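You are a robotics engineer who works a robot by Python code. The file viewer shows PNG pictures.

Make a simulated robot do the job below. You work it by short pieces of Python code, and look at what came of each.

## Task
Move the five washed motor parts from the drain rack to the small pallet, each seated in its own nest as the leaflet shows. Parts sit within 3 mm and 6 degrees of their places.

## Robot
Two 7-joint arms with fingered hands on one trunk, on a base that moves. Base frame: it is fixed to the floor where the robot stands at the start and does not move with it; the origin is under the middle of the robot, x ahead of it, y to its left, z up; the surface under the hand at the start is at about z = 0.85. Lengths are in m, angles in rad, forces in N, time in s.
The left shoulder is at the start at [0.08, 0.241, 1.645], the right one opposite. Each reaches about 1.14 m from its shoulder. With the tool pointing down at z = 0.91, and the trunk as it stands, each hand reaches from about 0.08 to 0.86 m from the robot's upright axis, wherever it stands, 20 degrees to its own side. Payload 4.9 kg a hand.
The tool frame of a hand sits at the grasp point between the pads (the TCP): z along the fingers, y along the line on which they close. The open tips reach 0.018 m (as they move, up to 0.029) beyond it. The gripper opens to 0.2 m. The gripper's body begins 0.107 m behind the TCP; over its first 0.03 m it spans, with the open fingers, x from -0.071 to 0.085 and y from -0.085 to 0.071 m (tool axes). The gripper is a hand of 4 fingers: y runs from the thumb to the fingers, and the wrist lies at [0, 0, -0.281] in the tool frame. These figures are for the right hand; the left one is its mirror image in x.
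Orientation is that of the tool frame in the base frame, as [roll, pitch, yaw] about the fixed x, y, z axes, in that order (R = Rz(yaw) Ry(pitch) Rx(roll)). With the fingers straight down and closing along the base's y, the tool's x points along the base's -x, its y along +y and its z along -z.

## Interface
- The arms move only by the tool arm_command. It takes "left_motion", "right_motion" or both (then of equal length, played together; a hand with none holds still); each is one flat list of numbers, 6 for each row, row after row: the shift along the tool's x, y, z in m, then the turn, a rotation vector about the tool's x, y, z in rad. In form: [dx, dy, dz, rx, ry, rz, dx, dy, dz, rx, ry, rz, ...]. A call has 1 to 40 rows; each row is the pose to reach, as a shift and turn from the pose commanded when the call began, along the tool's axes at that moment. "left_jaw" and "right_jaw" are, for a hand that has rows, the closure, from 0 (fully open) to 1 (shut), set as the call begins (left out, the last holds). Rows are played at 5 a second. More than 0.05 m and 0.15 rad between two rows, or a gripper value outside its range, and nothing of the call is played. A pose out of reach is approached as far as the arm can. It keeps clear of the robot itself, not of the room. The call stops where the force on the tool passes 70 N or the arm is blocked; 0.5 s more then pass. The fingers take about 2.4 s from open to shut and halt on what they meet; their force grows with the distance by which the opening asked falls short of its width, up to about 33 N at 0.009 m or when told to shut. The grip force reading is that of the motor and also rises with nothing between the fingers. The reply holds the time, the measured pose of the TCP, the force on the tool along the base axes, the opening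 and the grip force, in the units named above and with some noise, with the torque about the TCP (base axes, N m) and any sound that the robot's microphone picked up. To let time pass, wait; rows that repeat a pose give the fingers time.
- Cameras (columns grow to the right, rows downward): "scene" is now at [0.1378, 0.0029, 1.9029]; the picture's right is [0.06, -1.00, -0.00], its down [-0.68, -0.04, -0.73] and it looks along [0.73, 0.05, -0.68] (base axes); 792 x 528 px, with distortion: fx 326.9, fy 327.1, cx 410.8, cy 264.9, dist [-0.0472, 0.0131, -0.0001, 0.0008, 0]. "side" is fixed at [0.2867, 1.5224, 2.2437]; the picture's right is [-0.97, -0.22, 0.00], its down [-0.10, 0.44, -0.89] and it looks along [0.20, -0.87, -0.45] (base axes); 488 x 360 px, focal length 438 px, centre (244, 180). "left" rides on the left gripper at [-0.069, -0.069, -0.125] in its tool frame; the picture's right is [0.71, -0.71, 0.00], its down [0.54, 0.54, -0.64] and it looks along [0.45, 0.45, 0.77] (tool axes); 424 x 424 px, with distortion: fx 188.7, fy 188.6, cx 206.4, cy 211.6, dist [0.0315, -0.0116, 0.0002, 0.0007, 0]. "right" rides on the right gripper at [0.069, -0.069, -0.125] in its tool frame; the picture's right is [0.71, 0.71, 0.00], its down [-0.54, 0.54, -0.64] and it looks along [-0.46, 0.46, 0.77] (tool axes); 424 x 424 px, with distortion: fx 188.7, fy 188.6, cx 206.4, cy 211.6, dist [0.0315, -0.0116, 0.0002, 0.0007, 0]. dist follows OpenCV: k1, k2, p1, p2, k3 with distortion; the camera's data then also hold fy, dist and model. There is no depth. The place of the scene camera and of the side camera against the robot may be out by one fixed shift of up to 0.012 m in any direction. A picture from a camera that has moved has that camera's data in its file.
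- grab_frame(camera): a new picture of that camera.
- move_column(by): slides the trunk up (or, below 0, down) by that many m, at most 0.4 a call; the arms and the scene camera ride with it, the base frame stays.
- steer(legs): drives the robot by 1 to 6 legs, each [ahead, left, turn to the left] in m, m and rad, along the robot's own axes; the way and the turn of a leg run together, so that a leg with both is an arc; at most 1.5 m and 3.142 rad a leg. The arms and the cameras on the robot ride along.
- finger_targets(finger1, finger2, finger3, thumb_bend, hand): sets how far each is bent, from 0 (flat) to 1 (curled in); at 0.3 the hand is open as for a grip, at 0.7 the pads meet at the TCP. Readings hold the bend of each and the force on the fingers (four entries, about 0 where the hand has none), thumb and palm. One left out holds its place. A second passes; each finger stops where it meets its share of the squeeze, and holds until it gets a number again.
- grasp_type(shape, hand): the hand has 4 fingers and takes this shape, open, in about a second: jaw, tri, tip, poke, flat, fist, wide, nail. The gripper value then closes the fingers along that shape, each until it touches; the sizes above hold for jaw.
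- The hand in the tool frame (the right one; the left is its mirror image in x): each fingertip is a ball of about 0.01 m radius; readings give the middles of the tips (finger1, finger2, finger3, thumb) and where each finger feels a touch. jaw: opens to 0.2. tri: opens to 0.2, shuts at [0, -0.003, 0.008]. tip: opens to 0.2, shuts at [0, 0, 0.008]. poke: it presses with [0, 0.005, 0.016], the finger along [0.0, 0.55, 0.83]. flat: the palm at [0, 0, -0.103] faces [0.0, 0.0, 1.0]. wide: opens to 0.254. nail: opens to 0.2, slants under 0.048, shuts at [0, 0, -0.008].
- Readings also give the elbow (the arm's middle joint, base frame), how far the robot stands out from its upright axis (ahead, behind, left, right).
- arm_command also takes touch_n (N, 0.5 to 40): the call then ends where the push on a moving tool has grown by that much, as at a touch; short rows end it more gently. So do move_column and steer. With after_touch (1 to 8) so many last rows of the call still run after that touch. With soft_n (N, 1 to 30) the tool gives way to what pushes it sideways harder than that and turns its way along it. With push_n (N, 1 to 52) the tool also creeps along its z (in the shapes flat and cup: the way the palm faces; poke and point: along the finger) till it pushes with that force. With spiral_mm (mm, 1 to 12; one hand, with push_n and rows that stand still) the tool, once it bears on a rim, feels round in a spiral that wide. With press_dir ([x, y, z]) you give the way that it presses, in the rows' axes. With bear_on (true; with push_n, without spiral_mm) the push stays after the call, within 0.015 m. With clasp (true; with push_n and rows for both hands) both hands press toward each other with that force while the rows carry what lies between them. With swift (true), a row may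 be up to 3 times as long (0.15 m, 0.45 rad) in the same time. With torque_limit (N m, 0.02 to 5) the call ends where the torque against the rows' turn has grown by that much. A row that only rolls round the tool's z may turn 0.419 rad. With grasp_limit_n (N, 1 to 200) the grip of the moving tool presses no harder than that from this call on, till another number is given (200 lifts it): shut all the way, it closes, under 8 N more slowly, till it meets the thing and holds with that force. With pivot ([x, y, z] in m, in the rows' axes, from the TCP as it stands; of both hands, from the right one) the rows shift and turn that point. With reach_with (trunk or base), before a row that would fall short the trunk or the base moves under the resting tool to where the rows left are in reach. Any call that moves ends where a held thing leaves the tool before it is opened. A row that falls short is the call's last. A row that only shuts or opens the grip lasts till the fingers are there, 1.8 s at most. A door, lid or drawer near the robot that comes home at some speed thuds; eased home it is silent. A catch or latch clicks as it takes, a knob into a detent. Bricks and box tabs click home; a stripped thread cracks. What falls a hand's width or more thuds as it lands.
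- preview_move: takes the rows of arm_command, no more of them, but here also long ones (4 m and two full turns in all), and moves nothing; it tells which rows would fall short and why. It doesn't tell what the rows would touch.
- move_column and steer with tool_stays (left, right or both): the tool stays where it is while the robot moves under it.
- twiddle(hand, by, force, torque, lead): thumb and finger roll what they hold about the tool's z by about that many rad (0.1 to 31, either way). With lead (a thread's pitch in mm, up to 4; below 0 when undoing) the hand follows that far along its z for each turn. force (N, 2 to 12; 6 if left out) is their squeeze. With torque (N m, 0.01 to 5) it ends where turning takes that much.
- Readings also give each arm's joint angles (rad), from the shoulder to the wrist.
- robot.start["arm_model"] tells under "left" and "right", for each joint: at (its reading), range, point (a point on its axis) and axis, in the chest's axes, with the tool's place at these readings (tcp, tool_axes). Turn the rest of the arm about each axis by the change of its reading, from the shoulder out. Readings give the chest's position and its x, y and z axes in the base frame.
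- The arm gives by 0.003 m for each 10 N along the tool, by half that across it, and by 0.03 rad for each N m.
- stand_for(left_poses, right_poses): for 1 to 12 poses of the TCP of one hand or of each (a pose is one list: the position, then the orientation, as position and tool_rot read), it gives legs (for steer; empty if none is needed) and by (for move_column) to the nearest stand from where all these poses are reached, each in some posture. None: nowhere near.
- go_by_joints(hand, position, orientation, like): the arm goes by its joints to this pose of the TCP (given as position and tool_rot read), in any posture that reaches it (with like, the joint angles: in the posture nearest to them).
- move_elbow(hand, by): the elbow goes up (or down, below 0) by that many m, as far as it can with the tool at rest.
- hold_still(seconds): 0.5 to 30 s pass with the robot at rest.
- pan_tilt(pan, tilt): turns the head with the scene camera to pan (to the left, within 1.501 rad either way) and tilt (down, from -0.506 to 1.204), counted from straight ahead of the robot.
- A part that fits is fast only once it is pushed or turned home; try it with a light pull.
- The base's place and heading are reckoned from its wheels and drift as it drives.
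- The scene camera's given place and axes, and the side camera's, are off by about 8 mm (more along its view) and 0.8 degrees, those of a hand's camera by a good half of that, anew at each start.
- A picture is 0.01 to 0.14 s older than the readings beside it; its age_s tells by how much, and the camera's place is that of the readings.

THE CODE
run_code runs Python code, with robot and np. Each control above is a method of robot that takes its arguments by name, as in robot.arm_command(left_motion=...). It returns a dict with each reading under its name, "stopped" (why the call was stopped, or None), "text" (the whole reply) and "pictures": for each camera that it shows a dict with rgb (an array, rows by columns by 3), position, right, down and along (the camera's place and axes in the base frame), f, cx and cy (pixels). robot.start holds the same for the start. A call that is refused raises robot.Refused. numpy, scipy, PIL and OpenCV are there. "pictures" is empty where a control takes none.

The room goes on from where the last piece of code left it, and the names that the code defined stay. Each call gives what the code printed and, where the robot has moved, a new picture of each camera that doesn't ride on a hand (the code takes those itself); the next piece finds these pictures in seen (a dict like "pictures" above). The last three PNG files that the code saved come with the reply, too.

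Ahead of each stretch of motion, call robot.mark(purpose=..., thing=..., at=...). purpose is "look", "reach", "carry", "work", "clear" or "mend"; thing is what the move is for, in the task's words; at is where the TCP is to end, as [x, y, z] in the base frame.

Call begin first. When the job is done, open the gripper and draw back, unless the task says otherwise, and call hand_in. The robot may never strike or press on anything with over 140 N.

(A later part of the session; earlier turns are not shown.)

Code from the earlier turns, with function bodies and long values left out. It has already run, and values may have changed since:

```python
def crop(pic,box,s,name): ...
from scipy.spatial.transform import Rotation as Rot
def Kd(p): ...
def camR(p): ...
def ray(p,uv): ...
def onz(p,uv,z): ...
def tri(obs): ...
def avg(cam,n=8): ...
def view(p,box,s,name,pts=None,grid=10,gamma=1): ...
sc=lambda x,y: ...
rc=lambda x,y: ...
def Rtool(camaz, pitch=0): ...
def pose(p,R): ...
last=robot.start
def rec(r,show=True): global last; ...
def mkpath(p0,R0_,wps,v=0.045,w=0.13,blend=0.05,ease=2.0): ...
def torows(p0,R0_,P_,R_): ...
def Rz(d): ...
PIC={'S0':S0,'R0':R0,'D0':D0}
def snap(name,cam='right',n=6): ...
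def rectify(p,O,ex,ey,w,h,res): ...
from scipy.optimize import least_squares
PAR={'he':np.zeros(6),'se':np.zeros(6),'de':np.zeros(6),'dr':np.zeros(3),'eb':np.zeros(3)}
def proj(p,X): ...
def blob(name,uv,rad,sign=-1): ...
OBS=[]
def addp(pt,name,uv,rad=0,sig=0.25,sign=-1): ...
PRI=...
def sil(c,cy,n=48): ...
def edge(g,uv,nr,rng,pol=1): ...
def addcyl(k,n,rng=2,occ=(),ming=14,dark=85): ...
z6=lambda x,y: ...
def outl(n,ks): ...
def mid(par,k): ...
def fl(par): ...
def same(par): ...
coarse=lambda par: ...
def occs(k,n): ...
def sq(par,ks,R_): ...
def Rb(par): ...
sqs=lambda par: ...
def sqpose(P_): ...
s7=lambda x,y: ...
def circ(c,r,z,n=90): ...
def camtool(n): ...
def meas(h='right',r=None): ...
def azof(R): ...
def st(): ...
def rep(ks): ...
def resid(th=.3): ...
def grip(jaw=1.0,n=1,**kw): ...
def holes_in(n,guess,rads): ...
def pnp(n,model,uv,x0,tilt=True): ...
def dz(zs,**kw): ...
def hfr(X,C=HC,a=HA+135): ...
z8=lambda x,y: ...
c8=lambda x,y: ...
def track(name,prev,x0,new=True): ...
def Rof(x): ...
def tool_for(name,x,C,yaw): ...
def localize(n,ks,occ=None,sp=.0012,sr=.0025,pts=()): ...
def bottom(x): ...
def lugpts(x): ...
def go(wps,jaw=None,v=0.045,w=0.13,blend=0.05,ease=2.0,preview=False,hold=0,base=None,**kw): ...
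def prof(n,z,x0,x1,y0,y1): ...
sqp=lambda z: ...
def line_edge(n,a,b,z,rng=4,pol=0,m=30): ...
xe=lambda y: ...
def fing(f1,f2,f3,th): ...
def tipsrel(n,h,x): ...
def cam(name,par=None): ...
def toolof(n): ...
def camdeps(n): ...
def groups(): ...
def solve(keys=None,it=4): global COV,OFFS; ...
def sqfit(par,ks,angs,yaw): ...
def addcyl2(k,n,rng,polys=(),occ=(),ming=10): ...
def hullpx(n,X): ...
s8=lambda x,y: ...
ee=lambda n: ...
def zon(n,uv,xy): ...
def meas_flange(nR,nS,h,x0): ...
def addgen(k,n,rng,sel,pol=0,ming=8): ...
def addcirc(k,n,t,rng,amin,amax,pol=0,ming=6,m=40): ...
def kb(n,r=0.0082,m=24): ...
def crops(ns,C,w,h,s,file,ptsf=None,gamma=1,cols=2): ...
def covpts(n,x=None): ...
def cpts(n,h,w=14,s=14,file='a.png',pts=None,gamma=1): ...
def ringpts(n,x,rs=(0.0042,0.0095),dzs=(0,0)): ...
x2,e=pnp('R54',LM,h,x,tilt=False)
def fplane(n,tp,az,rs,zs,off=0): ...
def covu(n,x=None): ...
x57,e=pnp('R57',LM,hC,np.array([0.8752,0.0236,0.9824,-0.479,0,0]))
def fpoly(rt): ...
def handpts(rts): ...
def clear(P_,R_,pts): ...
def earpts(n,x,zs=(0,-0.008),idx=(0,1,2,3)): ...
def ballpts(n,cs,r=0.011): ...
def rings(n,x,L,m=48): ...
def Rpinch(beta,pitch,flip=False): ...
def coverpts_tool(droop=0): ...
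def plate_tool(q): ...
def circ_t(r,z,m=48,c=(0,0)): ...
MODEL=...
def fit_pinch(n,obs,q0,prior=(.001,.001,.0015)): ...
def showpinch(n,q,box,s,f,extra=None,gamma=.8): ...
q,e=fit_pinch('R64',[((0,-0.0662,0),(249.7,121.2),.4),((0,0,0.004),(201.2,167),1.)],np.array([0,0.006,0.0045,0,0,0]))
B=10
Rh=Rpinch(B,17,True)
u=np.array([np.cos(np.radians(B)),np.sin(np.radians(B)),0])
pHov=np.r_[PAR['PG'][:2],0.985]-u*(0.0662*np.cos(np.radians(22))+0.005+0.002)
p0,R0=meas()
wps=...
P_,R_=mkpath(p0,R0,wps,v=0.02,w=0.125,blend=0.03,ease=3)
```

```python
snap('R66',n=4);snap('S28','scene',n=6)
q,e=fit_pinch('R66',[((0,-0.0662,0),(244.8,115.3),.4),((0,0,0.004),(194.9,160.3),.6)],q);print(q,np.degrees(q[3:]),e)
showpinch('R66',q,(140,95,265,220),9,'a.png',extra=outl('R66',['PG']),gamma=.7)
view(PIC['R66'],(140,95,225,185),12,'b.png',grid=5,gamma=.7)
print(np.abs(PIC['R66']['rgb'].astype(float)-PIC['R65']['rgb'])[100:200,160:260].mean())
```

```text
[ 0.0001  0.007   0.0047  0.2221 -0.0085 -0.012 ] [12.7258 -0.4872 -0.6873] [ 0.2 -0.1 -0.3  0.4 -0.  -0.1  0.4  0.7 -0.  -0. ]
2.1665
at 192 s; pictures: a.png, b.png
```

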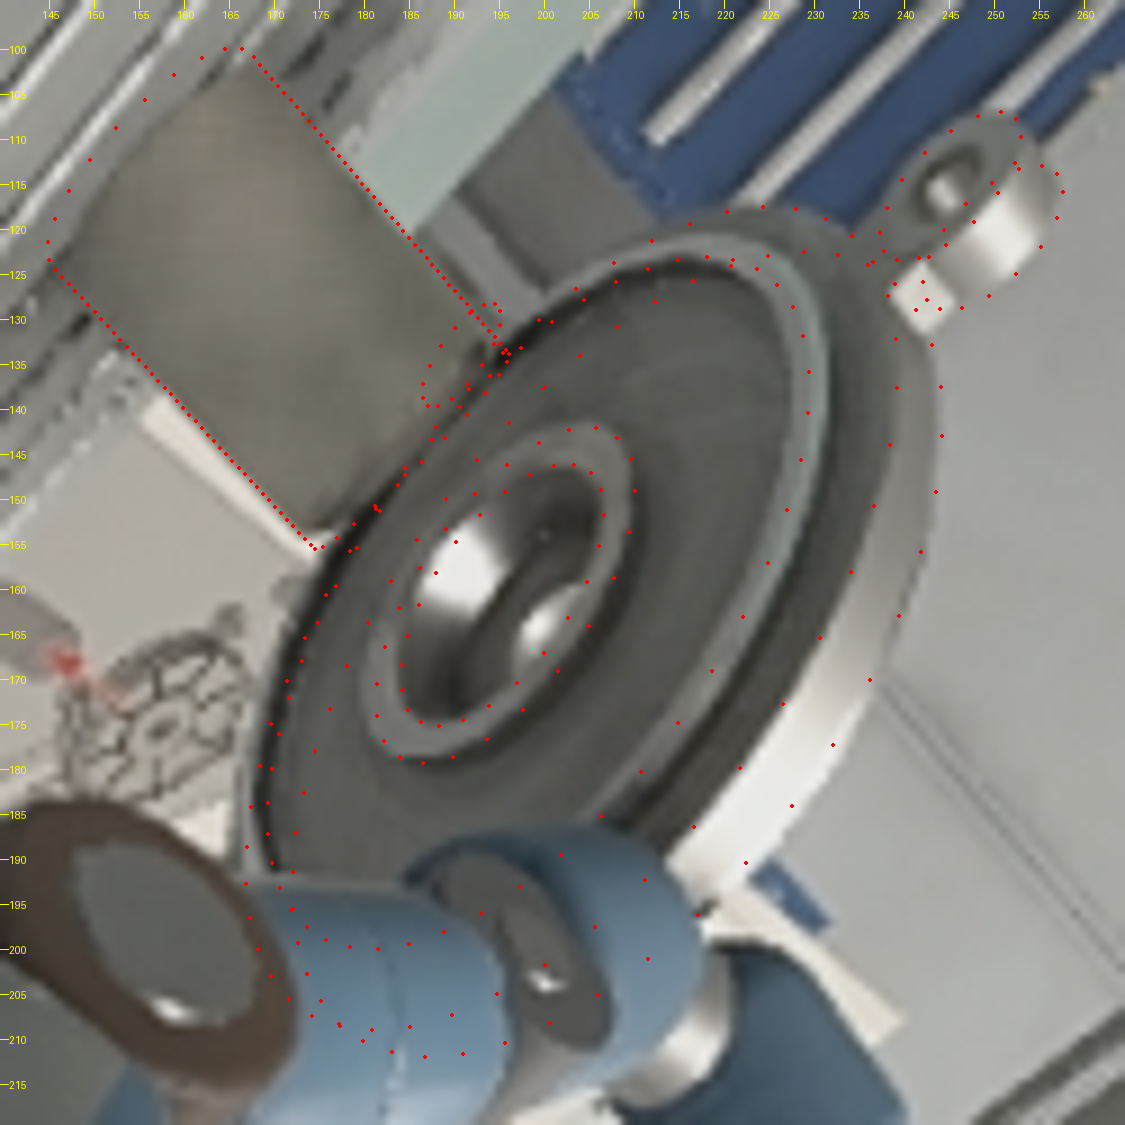

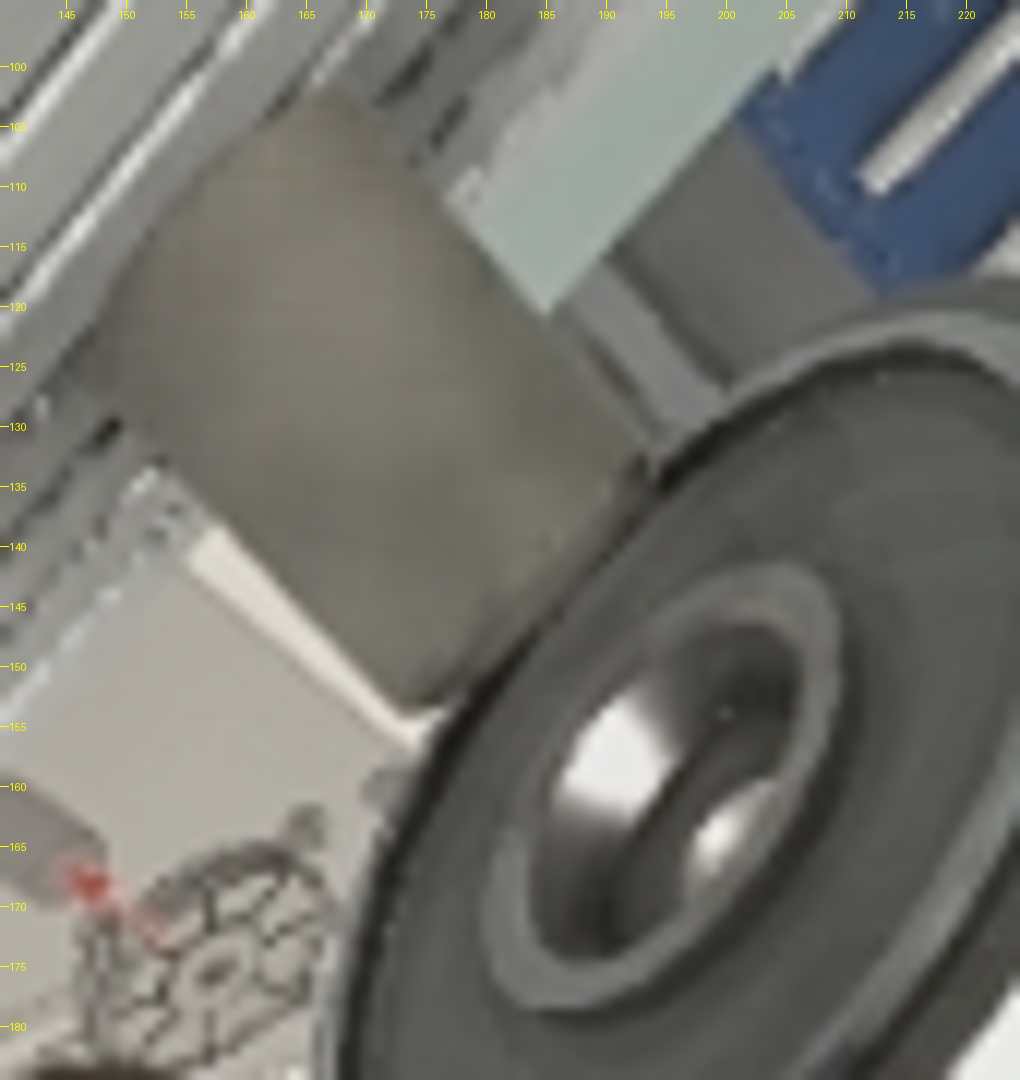

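```python
for n in ('S26','S28','R66'): camdeps(n)
for c in ['CP','CS','PD']: addcyl2(c,'S26',1.3)
addcyl2('PD','S28',1.5)
PAR['PG']=np.array([0.8765,0.0238,0.016,0.890,0.930]);PRI['PG']=(PAR['PG'].copy(),np.array([.003,.003,.001,.002,.003]))
PAR['SLt']=np.array([0.8885,-0.1056,0.9436])
for n,g in (('S16',(418.3,335.5)),('S23',(418.3,334.3)),('S24',(418.3,334.3)),('S28',(418.3,333.7))):
    uv=blob(n,proj(cam(n),PAR['SLt'][None])[0] if n!='S28' else g,3);OBS.append(('SLt',n,uv,.2));print(n,uv)
OBS.append(('SLt','R51',np.array([205.0,144.7]),.3))
solve(['SLt','@S26','@S28','@S24'],3)
for rng in (2.5,1.5):
    addgen('PG','R66',rng,lambda uv,t:(t>0.25)&(t<0.62)|((t>0.62)&(uv[:,0]<176.5)),pol=1,ming=8)
    addgen('PG','S24',min(rng,1.5),lambda uv,t:t>0.9,pol=-1,ming=12)
    addgen('PG','S26',min(rng,1.5),lambda uv,t:t>0.9,pol=-1,ming=12)
    sd=solve(['PG','@R66'],3);print(PAR['PG'],sd['PG'],PAR['@R66'])
tp,tR=toolof('R66');o,R=plate_tool(q);Cw=tp+tR@o;Rw=tR@R
print('face centre',Cw,'normal',Rw[:,2],'along',Rw[:,0],'angle',np.degrees(np.arcsin(-Rw[2,0])))
view(PIC['S28'],(342,318,404,352),17,'b.png',grid=5,pts=proj(cam('S28'),np.r_[circ_t(0.008,-0.012,10),circ_t(0.052,-0.012),circ_t(0.0087,-0.008,10,(0,0.0662)),circ_t(0.0087,-0.008,10,(0,-0.0662))]@Rw.T+Cw))
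view(PIC['S26'],(360,328,390,358),20,'c.png',grid=5,pts=outl('S26',['PG']))
showpinch('R66',q,(140,95,265,220),8,'a.png',extra=outl('R66',['PG']),gamma=.7)
```

```text
S16 [418.12   335.6199]
S23 [417.8734 334.1904]
S24 [417.8501 334.3146]
S28 [418.0822 333.9438]
rms 0.236 n=396
rms 0.465 n=109
[0.8768 0.0236 0.017  0.89   0.9305] [0.0008 0.0004 0.0001 0.002  0.001 ] [ 0.0001  0.0001  0.0001  0.0002 -0.0001  0.0002]
rms 0.609 n=110
[0.8776 0.0236 0.0171 0.89   0.9305] [0.0008 0.0004 0.0001 0.002  0.001 ] [ 0.0001  0.0002  0.0001  0.0003 -0.0003  0.0003]
face centre [0.8707 0.022  0.9551] normal [-0.4882 -0.0941 -0.8676] along [ 0.8559  0.1426 -0.4971] angle 29.80868525190404
at 192 s; pictures: b.png, c.png, a.png
```

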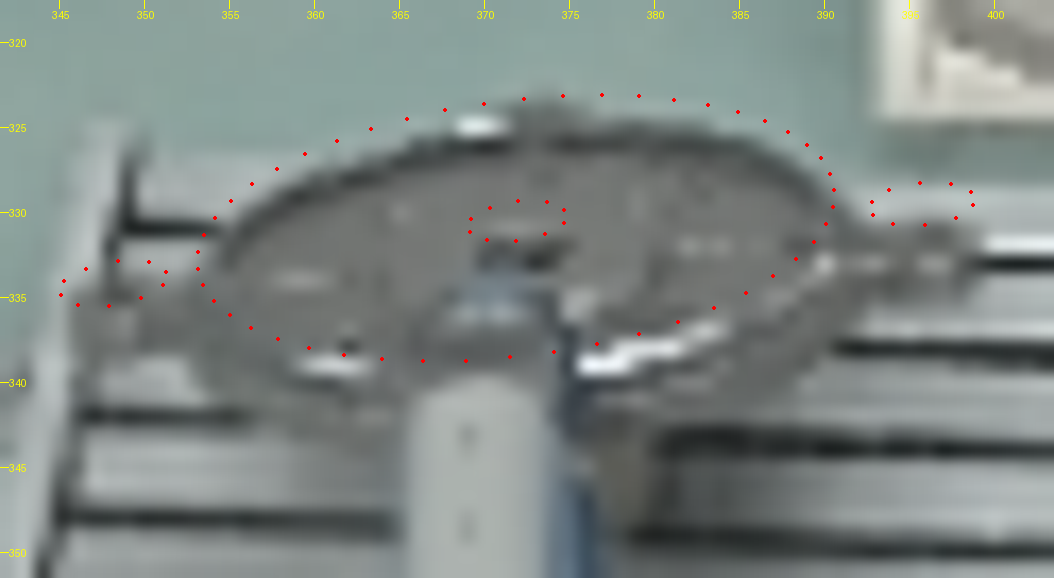

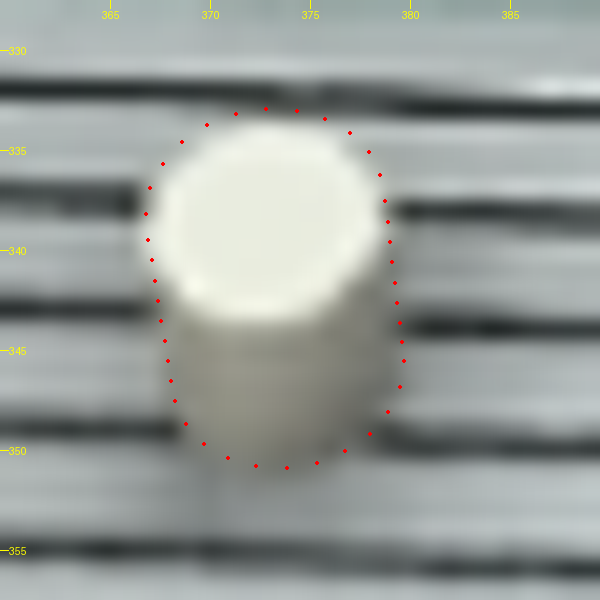

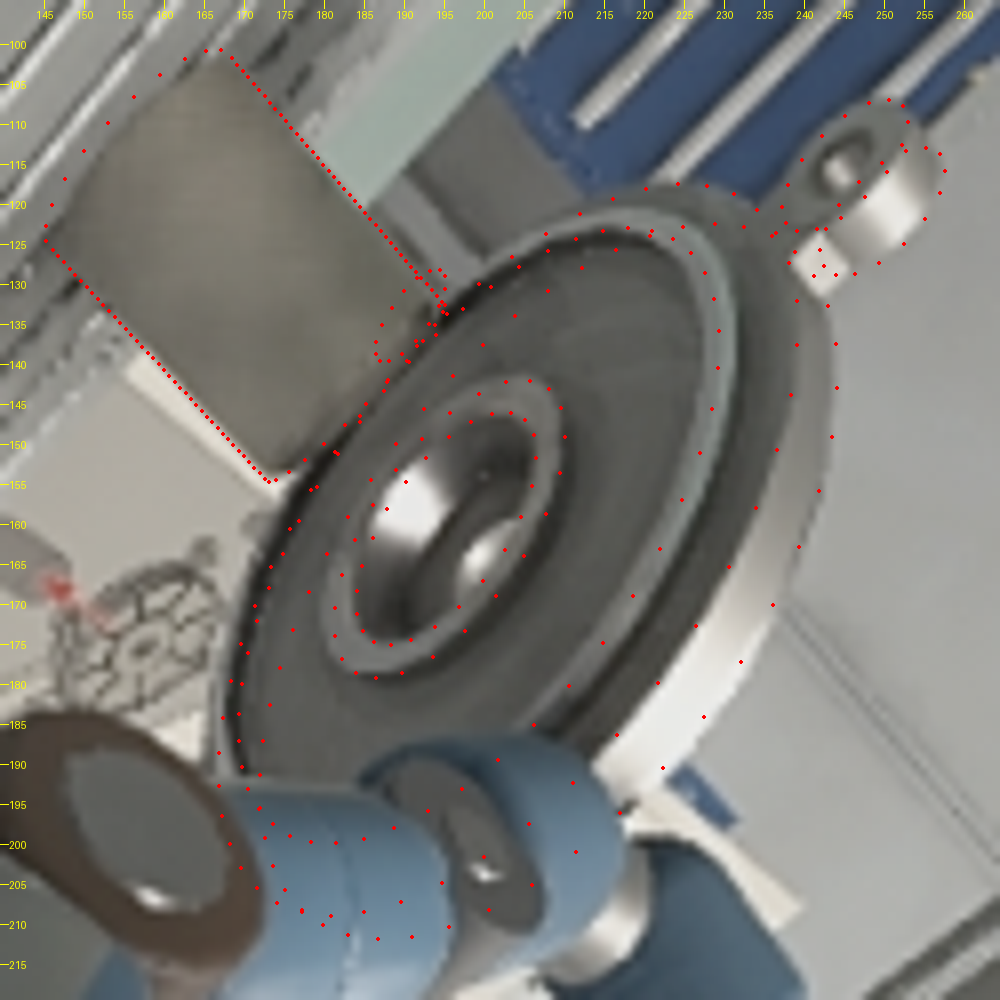

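```python
print(PAR['@S28'],PAR['@S26'],PAR['@S24'],PAR['SLt'])
ft=np.array(last['right_fingertips'])@tR.T+tp
print(tp,last['right_position'],Rot.from_matrix(tR).as_euler('xyz'),last['right_tool_rot'])
def sph(n,cs,r=0.012):
    c=cam(n);o=[]
    for q_ in cs:
        d=np.array(q_)-c['position'];d/=np.linalg.norm(d);u_=np.cross(d,[1,0,0]);u_/=np.linalg.norm(u_);w=np.cross(d,u_);a=np.linspace(0,2*np.pi,20)
        o.append(proj(c,np.array(q_)+r*(np.outer(np.cos(a),u_)+np.outer(np.sin(a),w))))
    return np.concatenate(o)
view(PIC['S28'],(312,318,432,368),9,'b.png',grid=5,pts=np.r_[sph('S28',ft),outl('S28',['SL','PG'])])
view(PIC['R66'],(40,80,280,260),4.5,'a.png',grid=10,pts=np.r_[sph('R66',ft),outl('R66',['SL','PG'])],gamma=.7)
snap('D13','side',n=8)
view(PIC['D13'],(170,240,240,300),14,'c.png',grid=5)
```

```text
[ 0.0002 -0.0001 -0.0002  0.0003 -0.0005 -0.0013] [-0.0001  0.0001  0.0001 -0.0001  0.      0.0003] [ 0.0002 -0.0003 -0.0003  0.     -0.      0.0002] [ 0.8883 -0.1055  0.9434]
[0.8095 0.0117 0.9862] [0.8088, 0.0149, 0.9856] [ 1.869  -0.0034  1.7452] [1.867, -0.005, 1.745]
at 192 s; pictures: b.png, a.png, c.png
```

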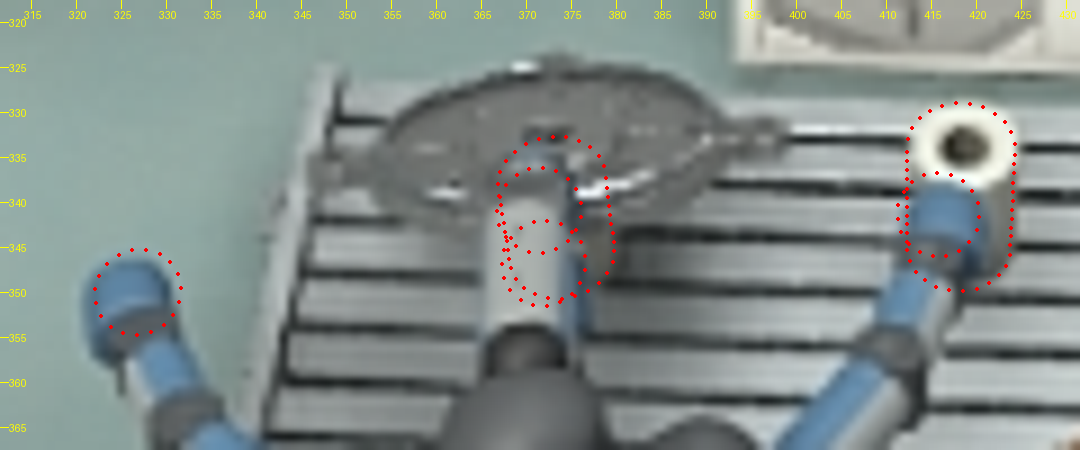

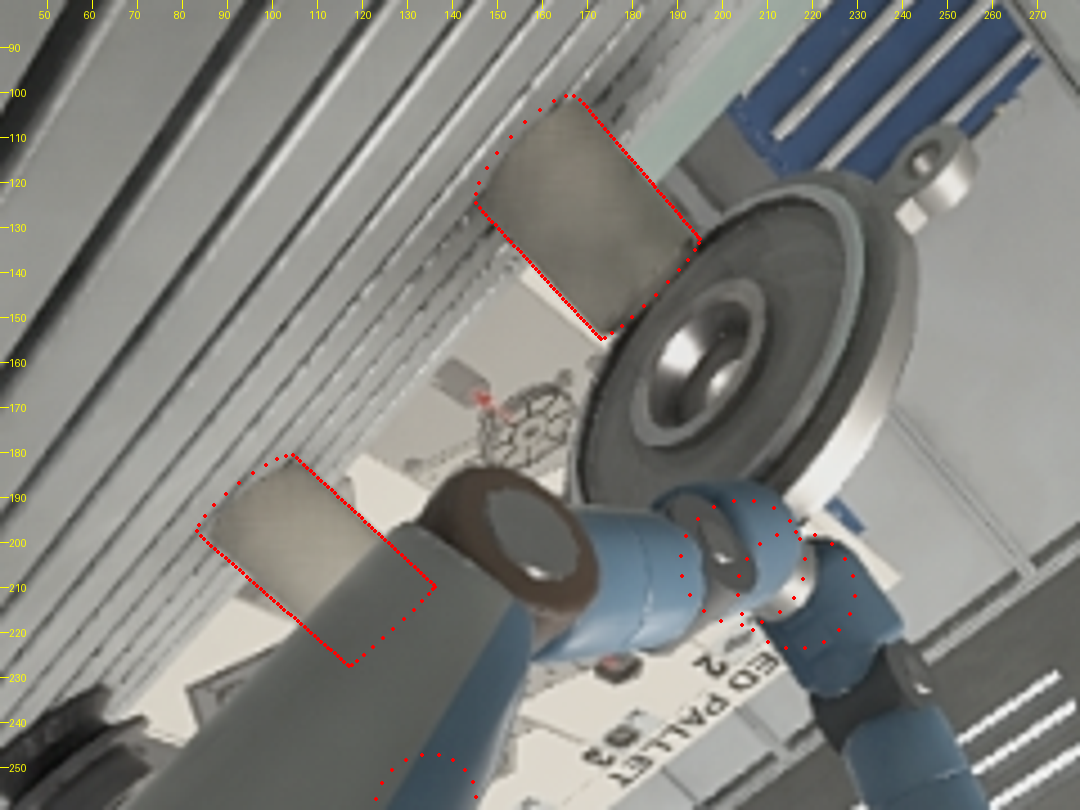

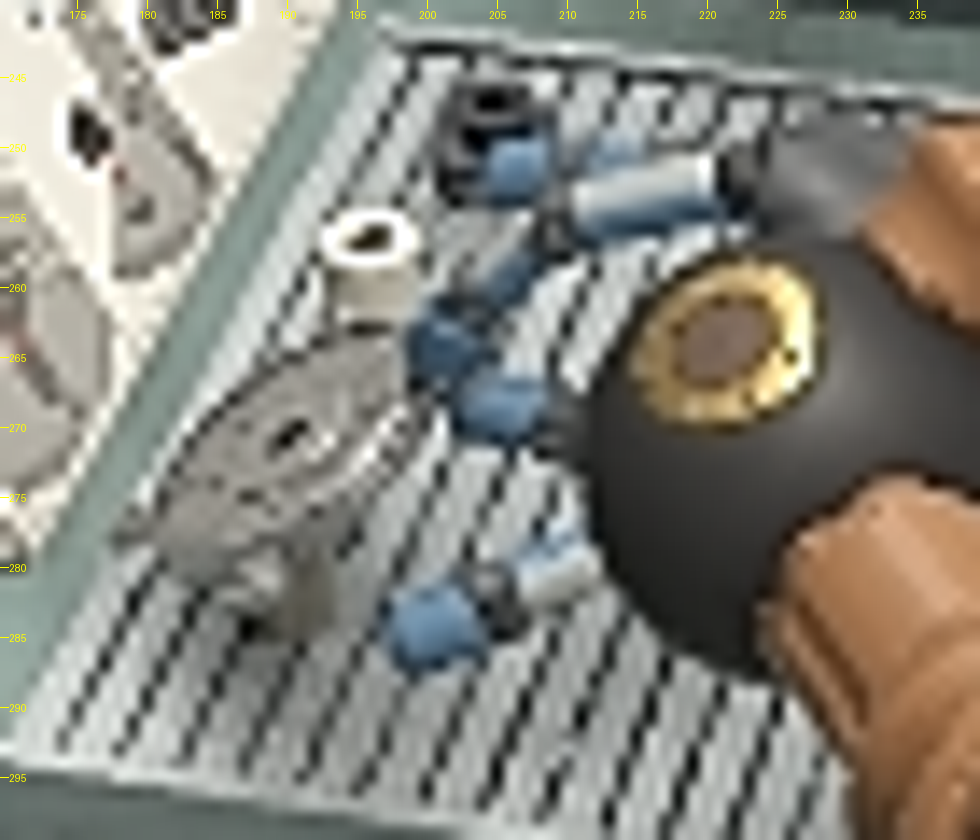

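```python
# rim radius from R57 (pose known from the four holes)
def circ_edges(n,o,R,r,z,arcs,rng,pol=0,cxy=(0,0),ming=6,m=60):
    c=cam(n);a=np.radians(np.concatenate([np.linspace(a0,a1,max(3,int(m*(a1-a0)/360))) for a0,a1 in arcs]))
    f=lambda r_,a_:proj(c,np.c_[cxy[0]+r_*np.cos(a_),cxy[1]+r_*np.sin(a_),np.full(len(a_),z)]@R.T+o)
    uv=f(r,a);tg=f(r,a+.01)-uv;L=np.linalg.norm(tg,axis=1);nr=np.c_[tg[:,1],-tg[:,0]]/L[:,None];nr*=np.sign(((f(r*1.01,a)-uv)*nr).sum(1))[:,None]
    d,s,I=edge(c['_g'],uv,nr,rng,pol);ok=s>ming
    return a[ok],(uv+nr*d[:,None])[ok],nr[ok]
for n_,x_ in (('R57',x57),('R54',x2)):
    a,uv,nr=circ_edges(n_,x_[:3],Rof(x_),0.056,0,[(20,70),(110,160),(165,172),(188,200),(-15,-8),(8,15)],2.0,m=200)
    P=np.array([np.linalg.solve(np.c_[Rof(x_)[:,:2],-ray(cam(n_),u_[None])[0]],cam(n_)['position']-x_[:3])[:2] for u_ in uv]);rr=np.linalg.norm(P,axis=1);print(n_,np.round(np.percentile(rr,[10,30,50,70,90]),4))
view(PIC['D9'],(176,250,206,288),24,'a.png',grid=5)
view(PIC['D13'],(176,250,206,288),24,'b.png',grid=5)
view(PIC['R66'],(228,100,262,136),24,'c.png',grid=5,gamma=.7)
```

```text
R57 [0.0536 0.0545 0.0559 0.0569 0.0581]
R54 [0.0533 0.0536 0.0543 0.0563 0.0566]
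at 192 s; pictures: a.png, b.png, c.png
```

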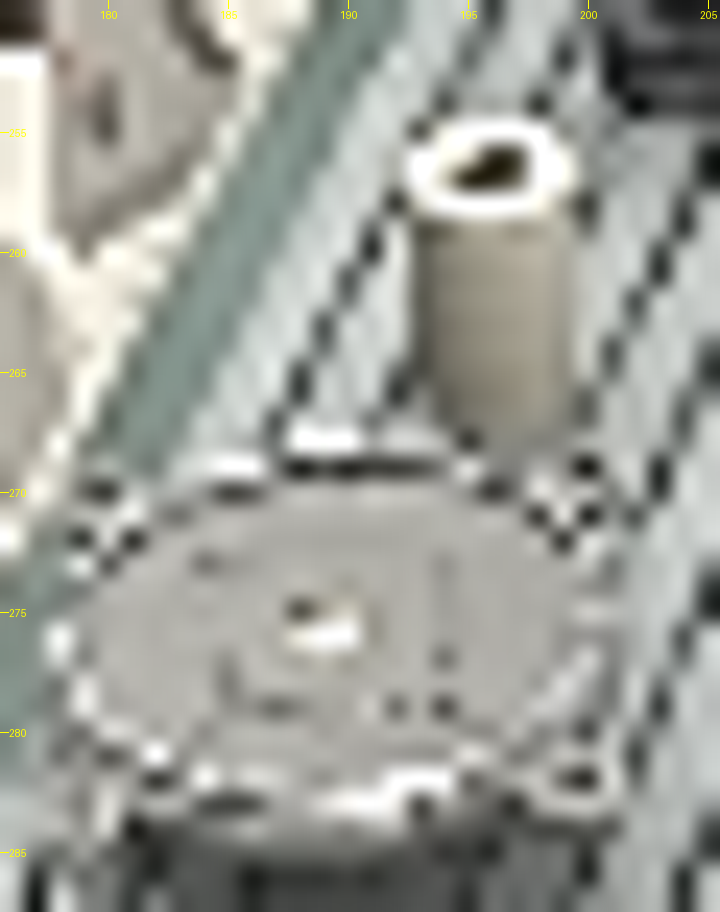

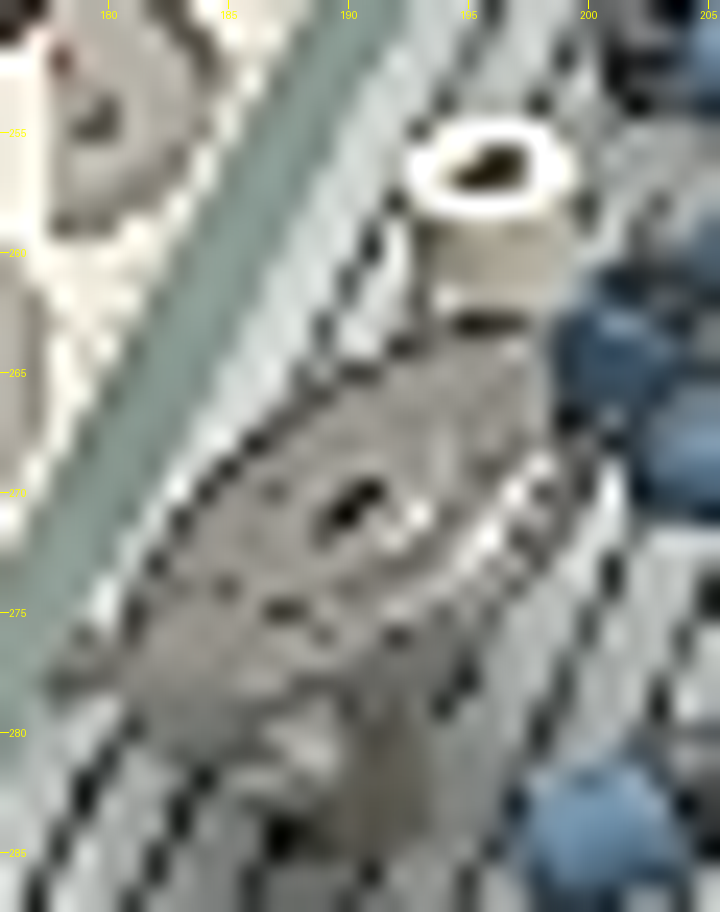

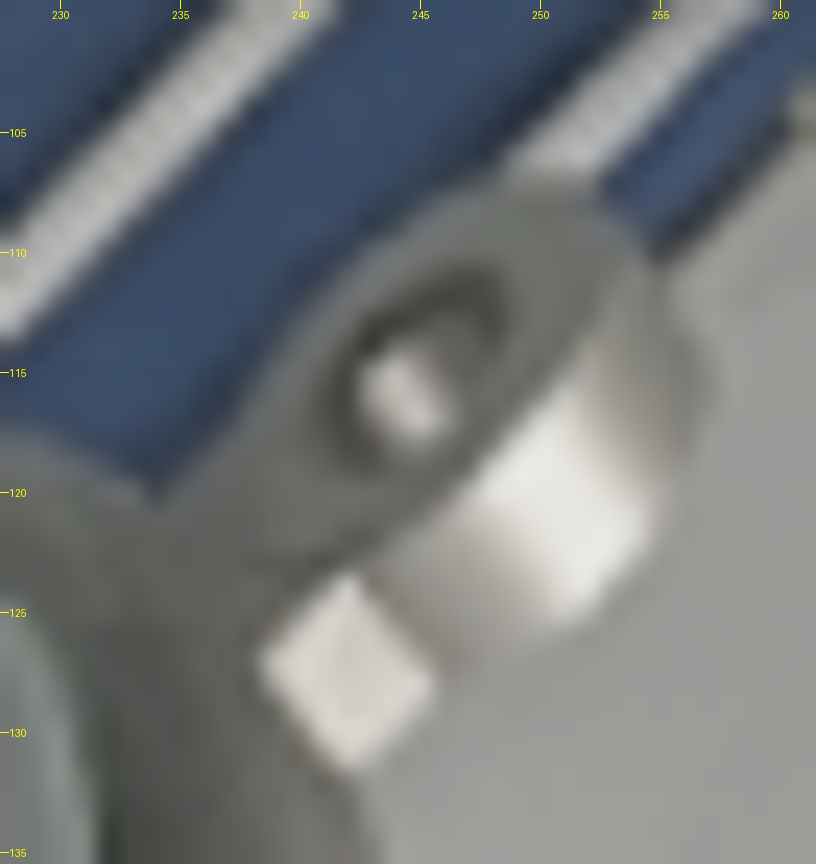

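```python
offD=np.array([189.0,275.4])-proj(cam('D9'),np.array([[0.8765,0.0236,0.9335]]))[0];print(offD,np.array([196.1,256.3])-proj(cam('D9'),PAR['SLt'][None])[0])
def fit_plate(nR,obsR,extra,o,R,show=True):
    # pocket-side convention: origin on pocket-side face, z = pocket normal, x = along
    tp,tR=toolof(nR);ft=np.array(PIC[nR]['r']['right_fingertips']);m=tp+tR@((ft[1]+ft[3])/2);c=cam(nR)
    rad=np.array([0.018,0.056,0.004])
    for rng in (2.0,1.2):
        E1=circ_edges(nR,o,R,rad[0],rad[2],obsR['pocket'],rng,pol=1,m=60);E2=circ_edges(nR,o,R,rad[1],-0.008,obsR['rim'],rng,m=120)
        def res(v):
            o_=o+v[:3];R_=Rot.from_rotvec(v[3:6]).as_matrix()@R;r=rad+v[6:];out=[]
            for (a,uv,nr),rr,z in ((E1,r[0],r[2]),(E2,r[1],-0.008)):
                out.append(((proj(c,np.c_[rr*np.cos(a),rr*np.sin(a),z+0*a]@R_.T+o_)-uv)*nr).sum(1)/0.7)
            for n_,P,uv,s in extra: out.append((proj(cam(n_),(o_+R_@np.array(P))[None])[0]-uv)/s)
            out.append((o_+R_@[-0.0662,0,-0.004]-m)/0.003);out.append((r-[0.018,0.056,0.004])/[0.001,0.0005,0.001])
            return np.concatenate(out)
        so=least_squares(res,np.zeros(9),x_scale=1e-3,loss='soft_l1');v=so.x;o=o+v[:3];R=Rot.from_rotvec(v[3:6]).as_matrix()@R;rad=rad+v[6:]
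    if show: print('rad',rad,'res',np.round(so.fun[-6-2*len(extra):],1),'edge rms',np.sqrt(np.mean(so.fun[:-6-2*len(extra)]**2)),len(E1[0]),len(E2[0]))
    lip=o+R@[0,0,rad[2]];d=lip-np.r_[PAR['PG'][:2],PAR['PG'][4]]
    print('lip centre - peg top: along %.4f left %.4f up %.4f  angle %.1f roll %.1f'%(d@u,d@np.cross([0,0,1],u),d[2],np.degrees(np.arcsin(-R[2,0])),np.degrees(np.arcsin(R[2,1]))),'pinch in tool',tR.T@(o+R@[-0.0662,0,-0.004]-tp))
    return o,R
OR={'pocket':[(0,360)],'rim':[(205,255)]}
ex=[('R66',(0,-0.0662,0),np.array([245,115.1]),.3)]
print('hand only');o1,R1=fit_plate('R66',OR,ex,Cw,Rw)
ex2=ex+[('S28',(0,0.0662,-0.008),np.array([396.2,332.0]),.6),('S28',(0,-0.0662,-0.008),np.array([348.3,336.0]),.6),('S28',(0,0,-0.011),np.array([372.3,332.6]),.5),('D13',(0,0,-0.011),np.array([190.2,271.0])-offD,.4)]
print('all');o1,R1=fit_plate('R66',OR,ex2,Cw,Rw)
view(PIC['R66'],(140,95,265,220),8,'a.png',grid=5,gamma=.7,pts=np.r_[proj(cam('R66'),MODEL@R1.T+o1),outl('R66',['PG'])])
```

```text
[-2.5505 -2.936 ] [-1.7314 -3.1445]
hand only
rad [0.0176 0.0556 0.0041] res [-0.2  0.2  0.   0.4  0.3 -0.4 -0.9  0.1] edge rms 0.6192112900960965 43 16
lip centre - peg top: along -0.0103 left -0.0002 up 0.0208  angle 31.2 roll 0.4 pinch in tool [0.0013 0.0079 0.0042]
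all
rad [0.0173 0.0559 0.0022] res [ 0.8 -0.5 -0.6 -0.7 -0.4 -1.5 -0.6 -0.6 -1.7 -1.5 -0.4 -0.2  0.1 -0.7 -0.3 -1.8] edge rms 0.6568486178286879 44 16
lip centre - peg top: along -0.0120 left 0.0002 up 0.0207  angle 32.8 roll -1.3 pinch in tool [-0.0003  0.0071  0.0028]
at 192 s; pictures: a.png
```

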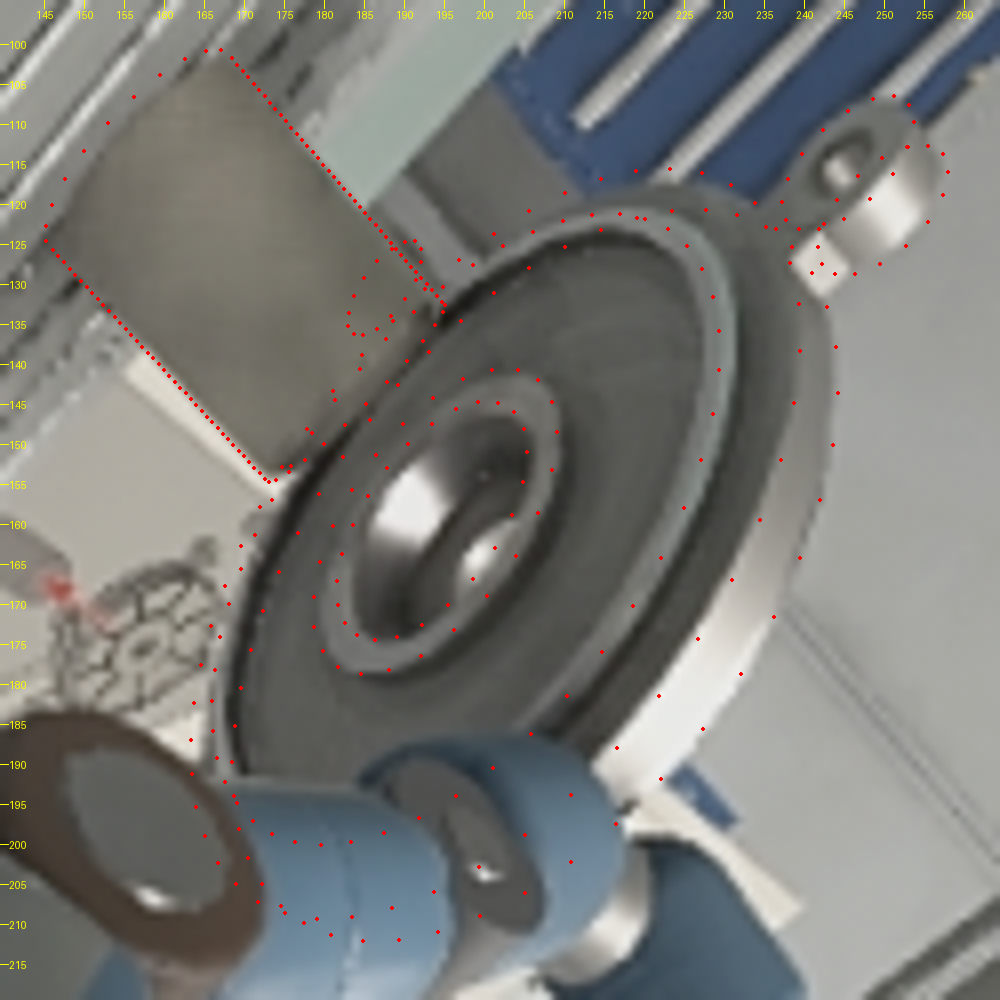

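```python
def wmove(ds,name=None,R=None,**kw):
    R=meas()[1] if R is None else R
    rows=np.array([np.r_[R.T@np.array(d),0,0,0] for d in ds]);return rec(robot.arm_command(right_motion=rows.ravel().tolist(),**kw))
Z=np.array([0,0,1.])
wmove([u*0.003-Z*0.001,u*0.008-Z*0.004,u*0.013-Z*0.007,u*0.0155-Z*0.010,u*0.0155-Z*0.014,u*0.0155-Z*0.017,u*0.0155-Z*0.019],touch_n=4)
print(last['right_fingertips'])
snap('R67',n=4);snap('D14','side',n=4)
view(PIC['R67'],(150,100,270,220),8,'a.png',grid=5,gamma=.6,pts=outl('R67',['PG'])[::3])
view(PIC['D14'],(172,255,212,292),24,'b.png',grid=5)
```

```text
t 193.5 stop None | p [0.8261, 0.0152, 0.9673] rot [1.869, -0.005, 1.745] F [-0.4, 0.3, -2.3] M [0.03, 0.14, 0.02] w 0.0101 g 32.9 ff [0.1, 32.8, 0.1, 0.0, 40.2, 0.0]
   >> right joints allow a turn about the tool's z of: [1.92, -5.585]
[[0.1163, -0.0004, 0.0058], [0.0001, 0.0148, 0.0065], [-0.1151, -0.0005, 0.0065], [-0.0001, -0.0014, 0.0033]]
at 193 s; pictures: scene, side, a.png, b.png
```

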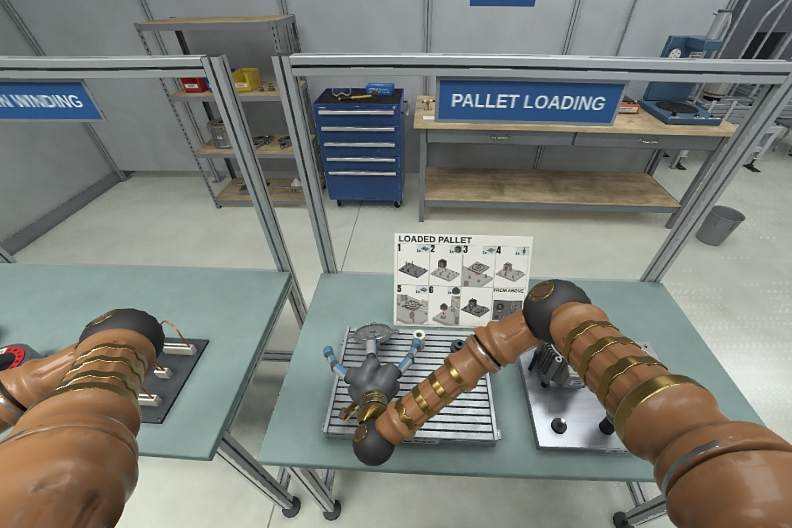

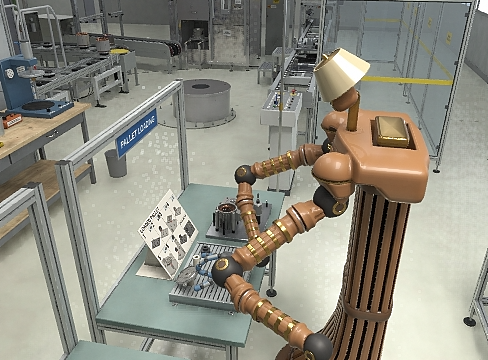

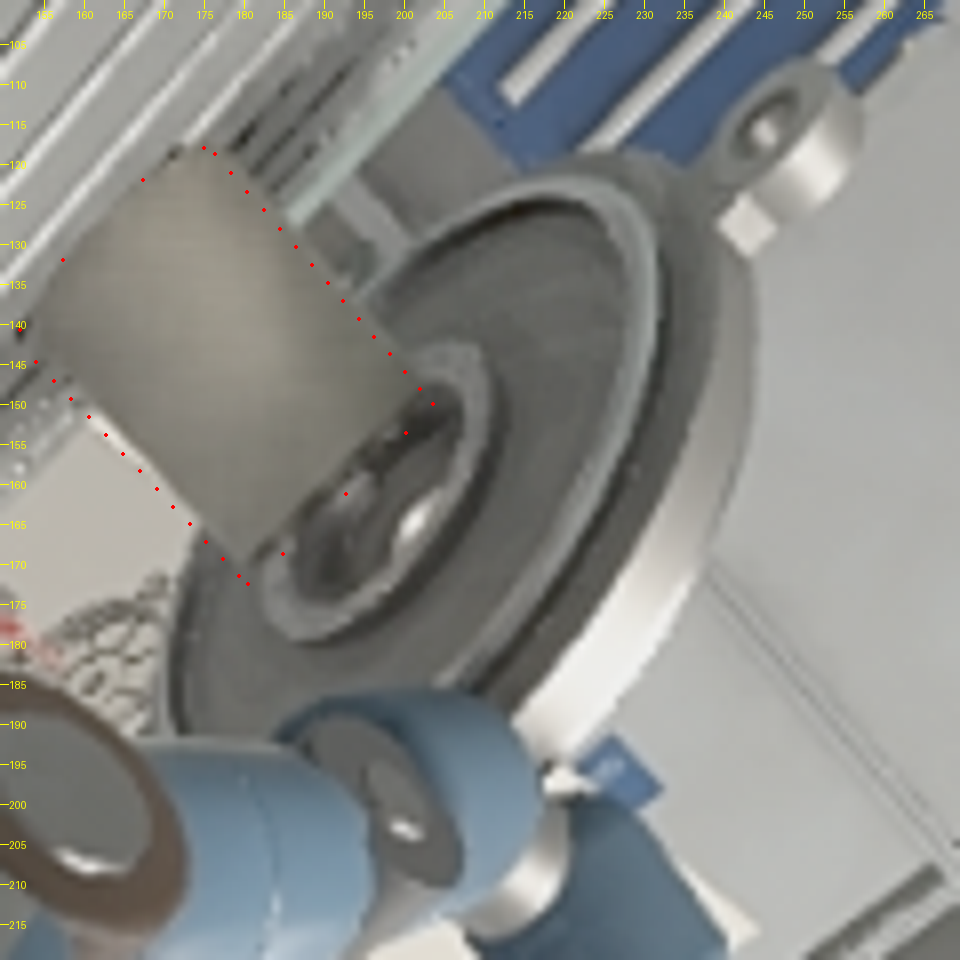

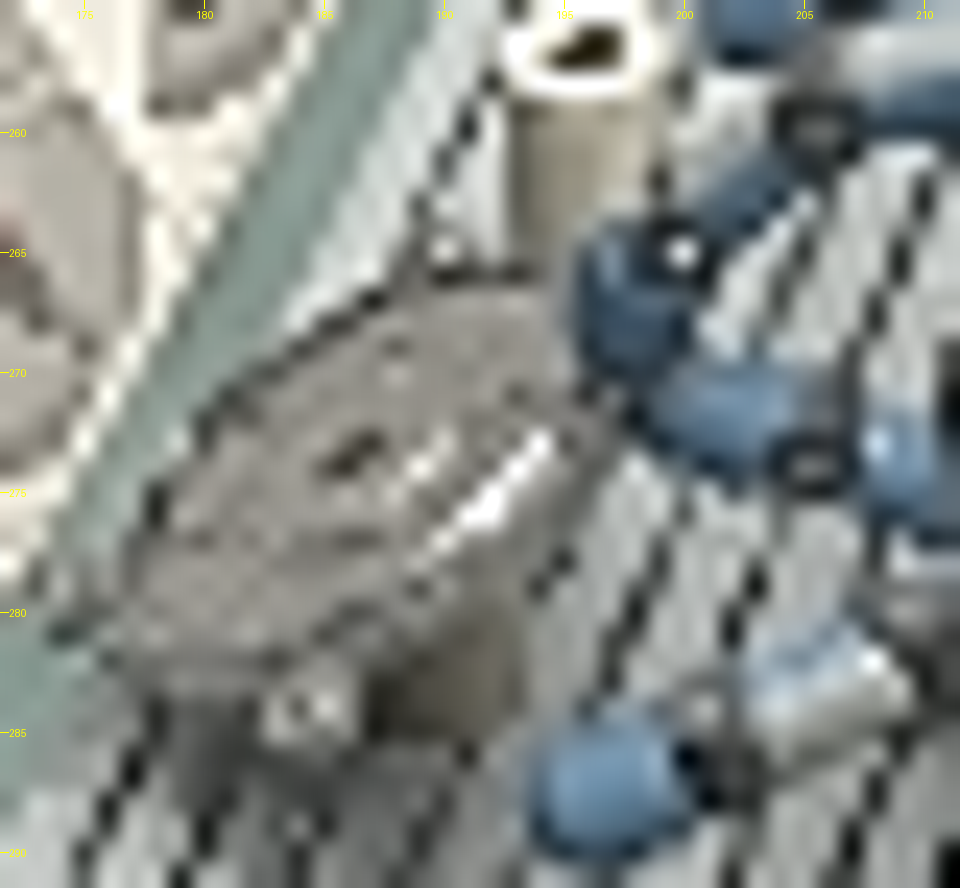

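```python
snap('R68',n=6);camdeps('R68')
for rng in (2.5,1.5):
    addgen('PG','R68',rng,lambda uv,t:(t>0.2)&(t<0.8),pol=0,ming=8)
    addgen('SL','R68',rng,lambda uv,t:(t>0.15)&(t<0.4),pol=0,ming=8)
    solve(['@R68'],3)
print(PAR['@R68'])
tp,tR=toolof('R68');o,R=plate_tool(q);Cw=tp+tR@o;Rw=tR@R
OR={'pocket':[(95,290)],'rim':[(205,255)]}
o2,R2=fit_plate('R68',OR,[('R68',(0,-0.0662,0),np.array([245.3,115.4]),.3)],Cw,Rw)
view(PIC['R68'],(165,130,225,190),17,'a.png',grid=5,gamma=.6,pts=np.r_[proj(cam('R68'),MODEL@R2.T+o2),outl('R68',['PG'])[::3]])
view(PIC['R68'],(165,130,225,190),17,'b.png',grid=5,gamma=.6)
print(cam('R68')['position'])
```

```text
rms 1.357 n=69
rms 0.758 n=70
[ 0.0007 -0.0013 -0.     -0.0005  0.     -0.0018]
rad [0.0177 0.0559 0.0044] res [ 0.  -0.   0.8  0.1  0.7 -0.3 -0.3  0.4] edge rms 0.597740834642341 29 16
lip centre - peg top: along 0.0089 left -0.0010 up 0.0020  angle 30.6 roll 1.2 pinch in tool [-0.0001  0.0094  0.0066]
[0.6728 0.0602 0.9363]
at 193 s; pictures: a.png, b.png
```

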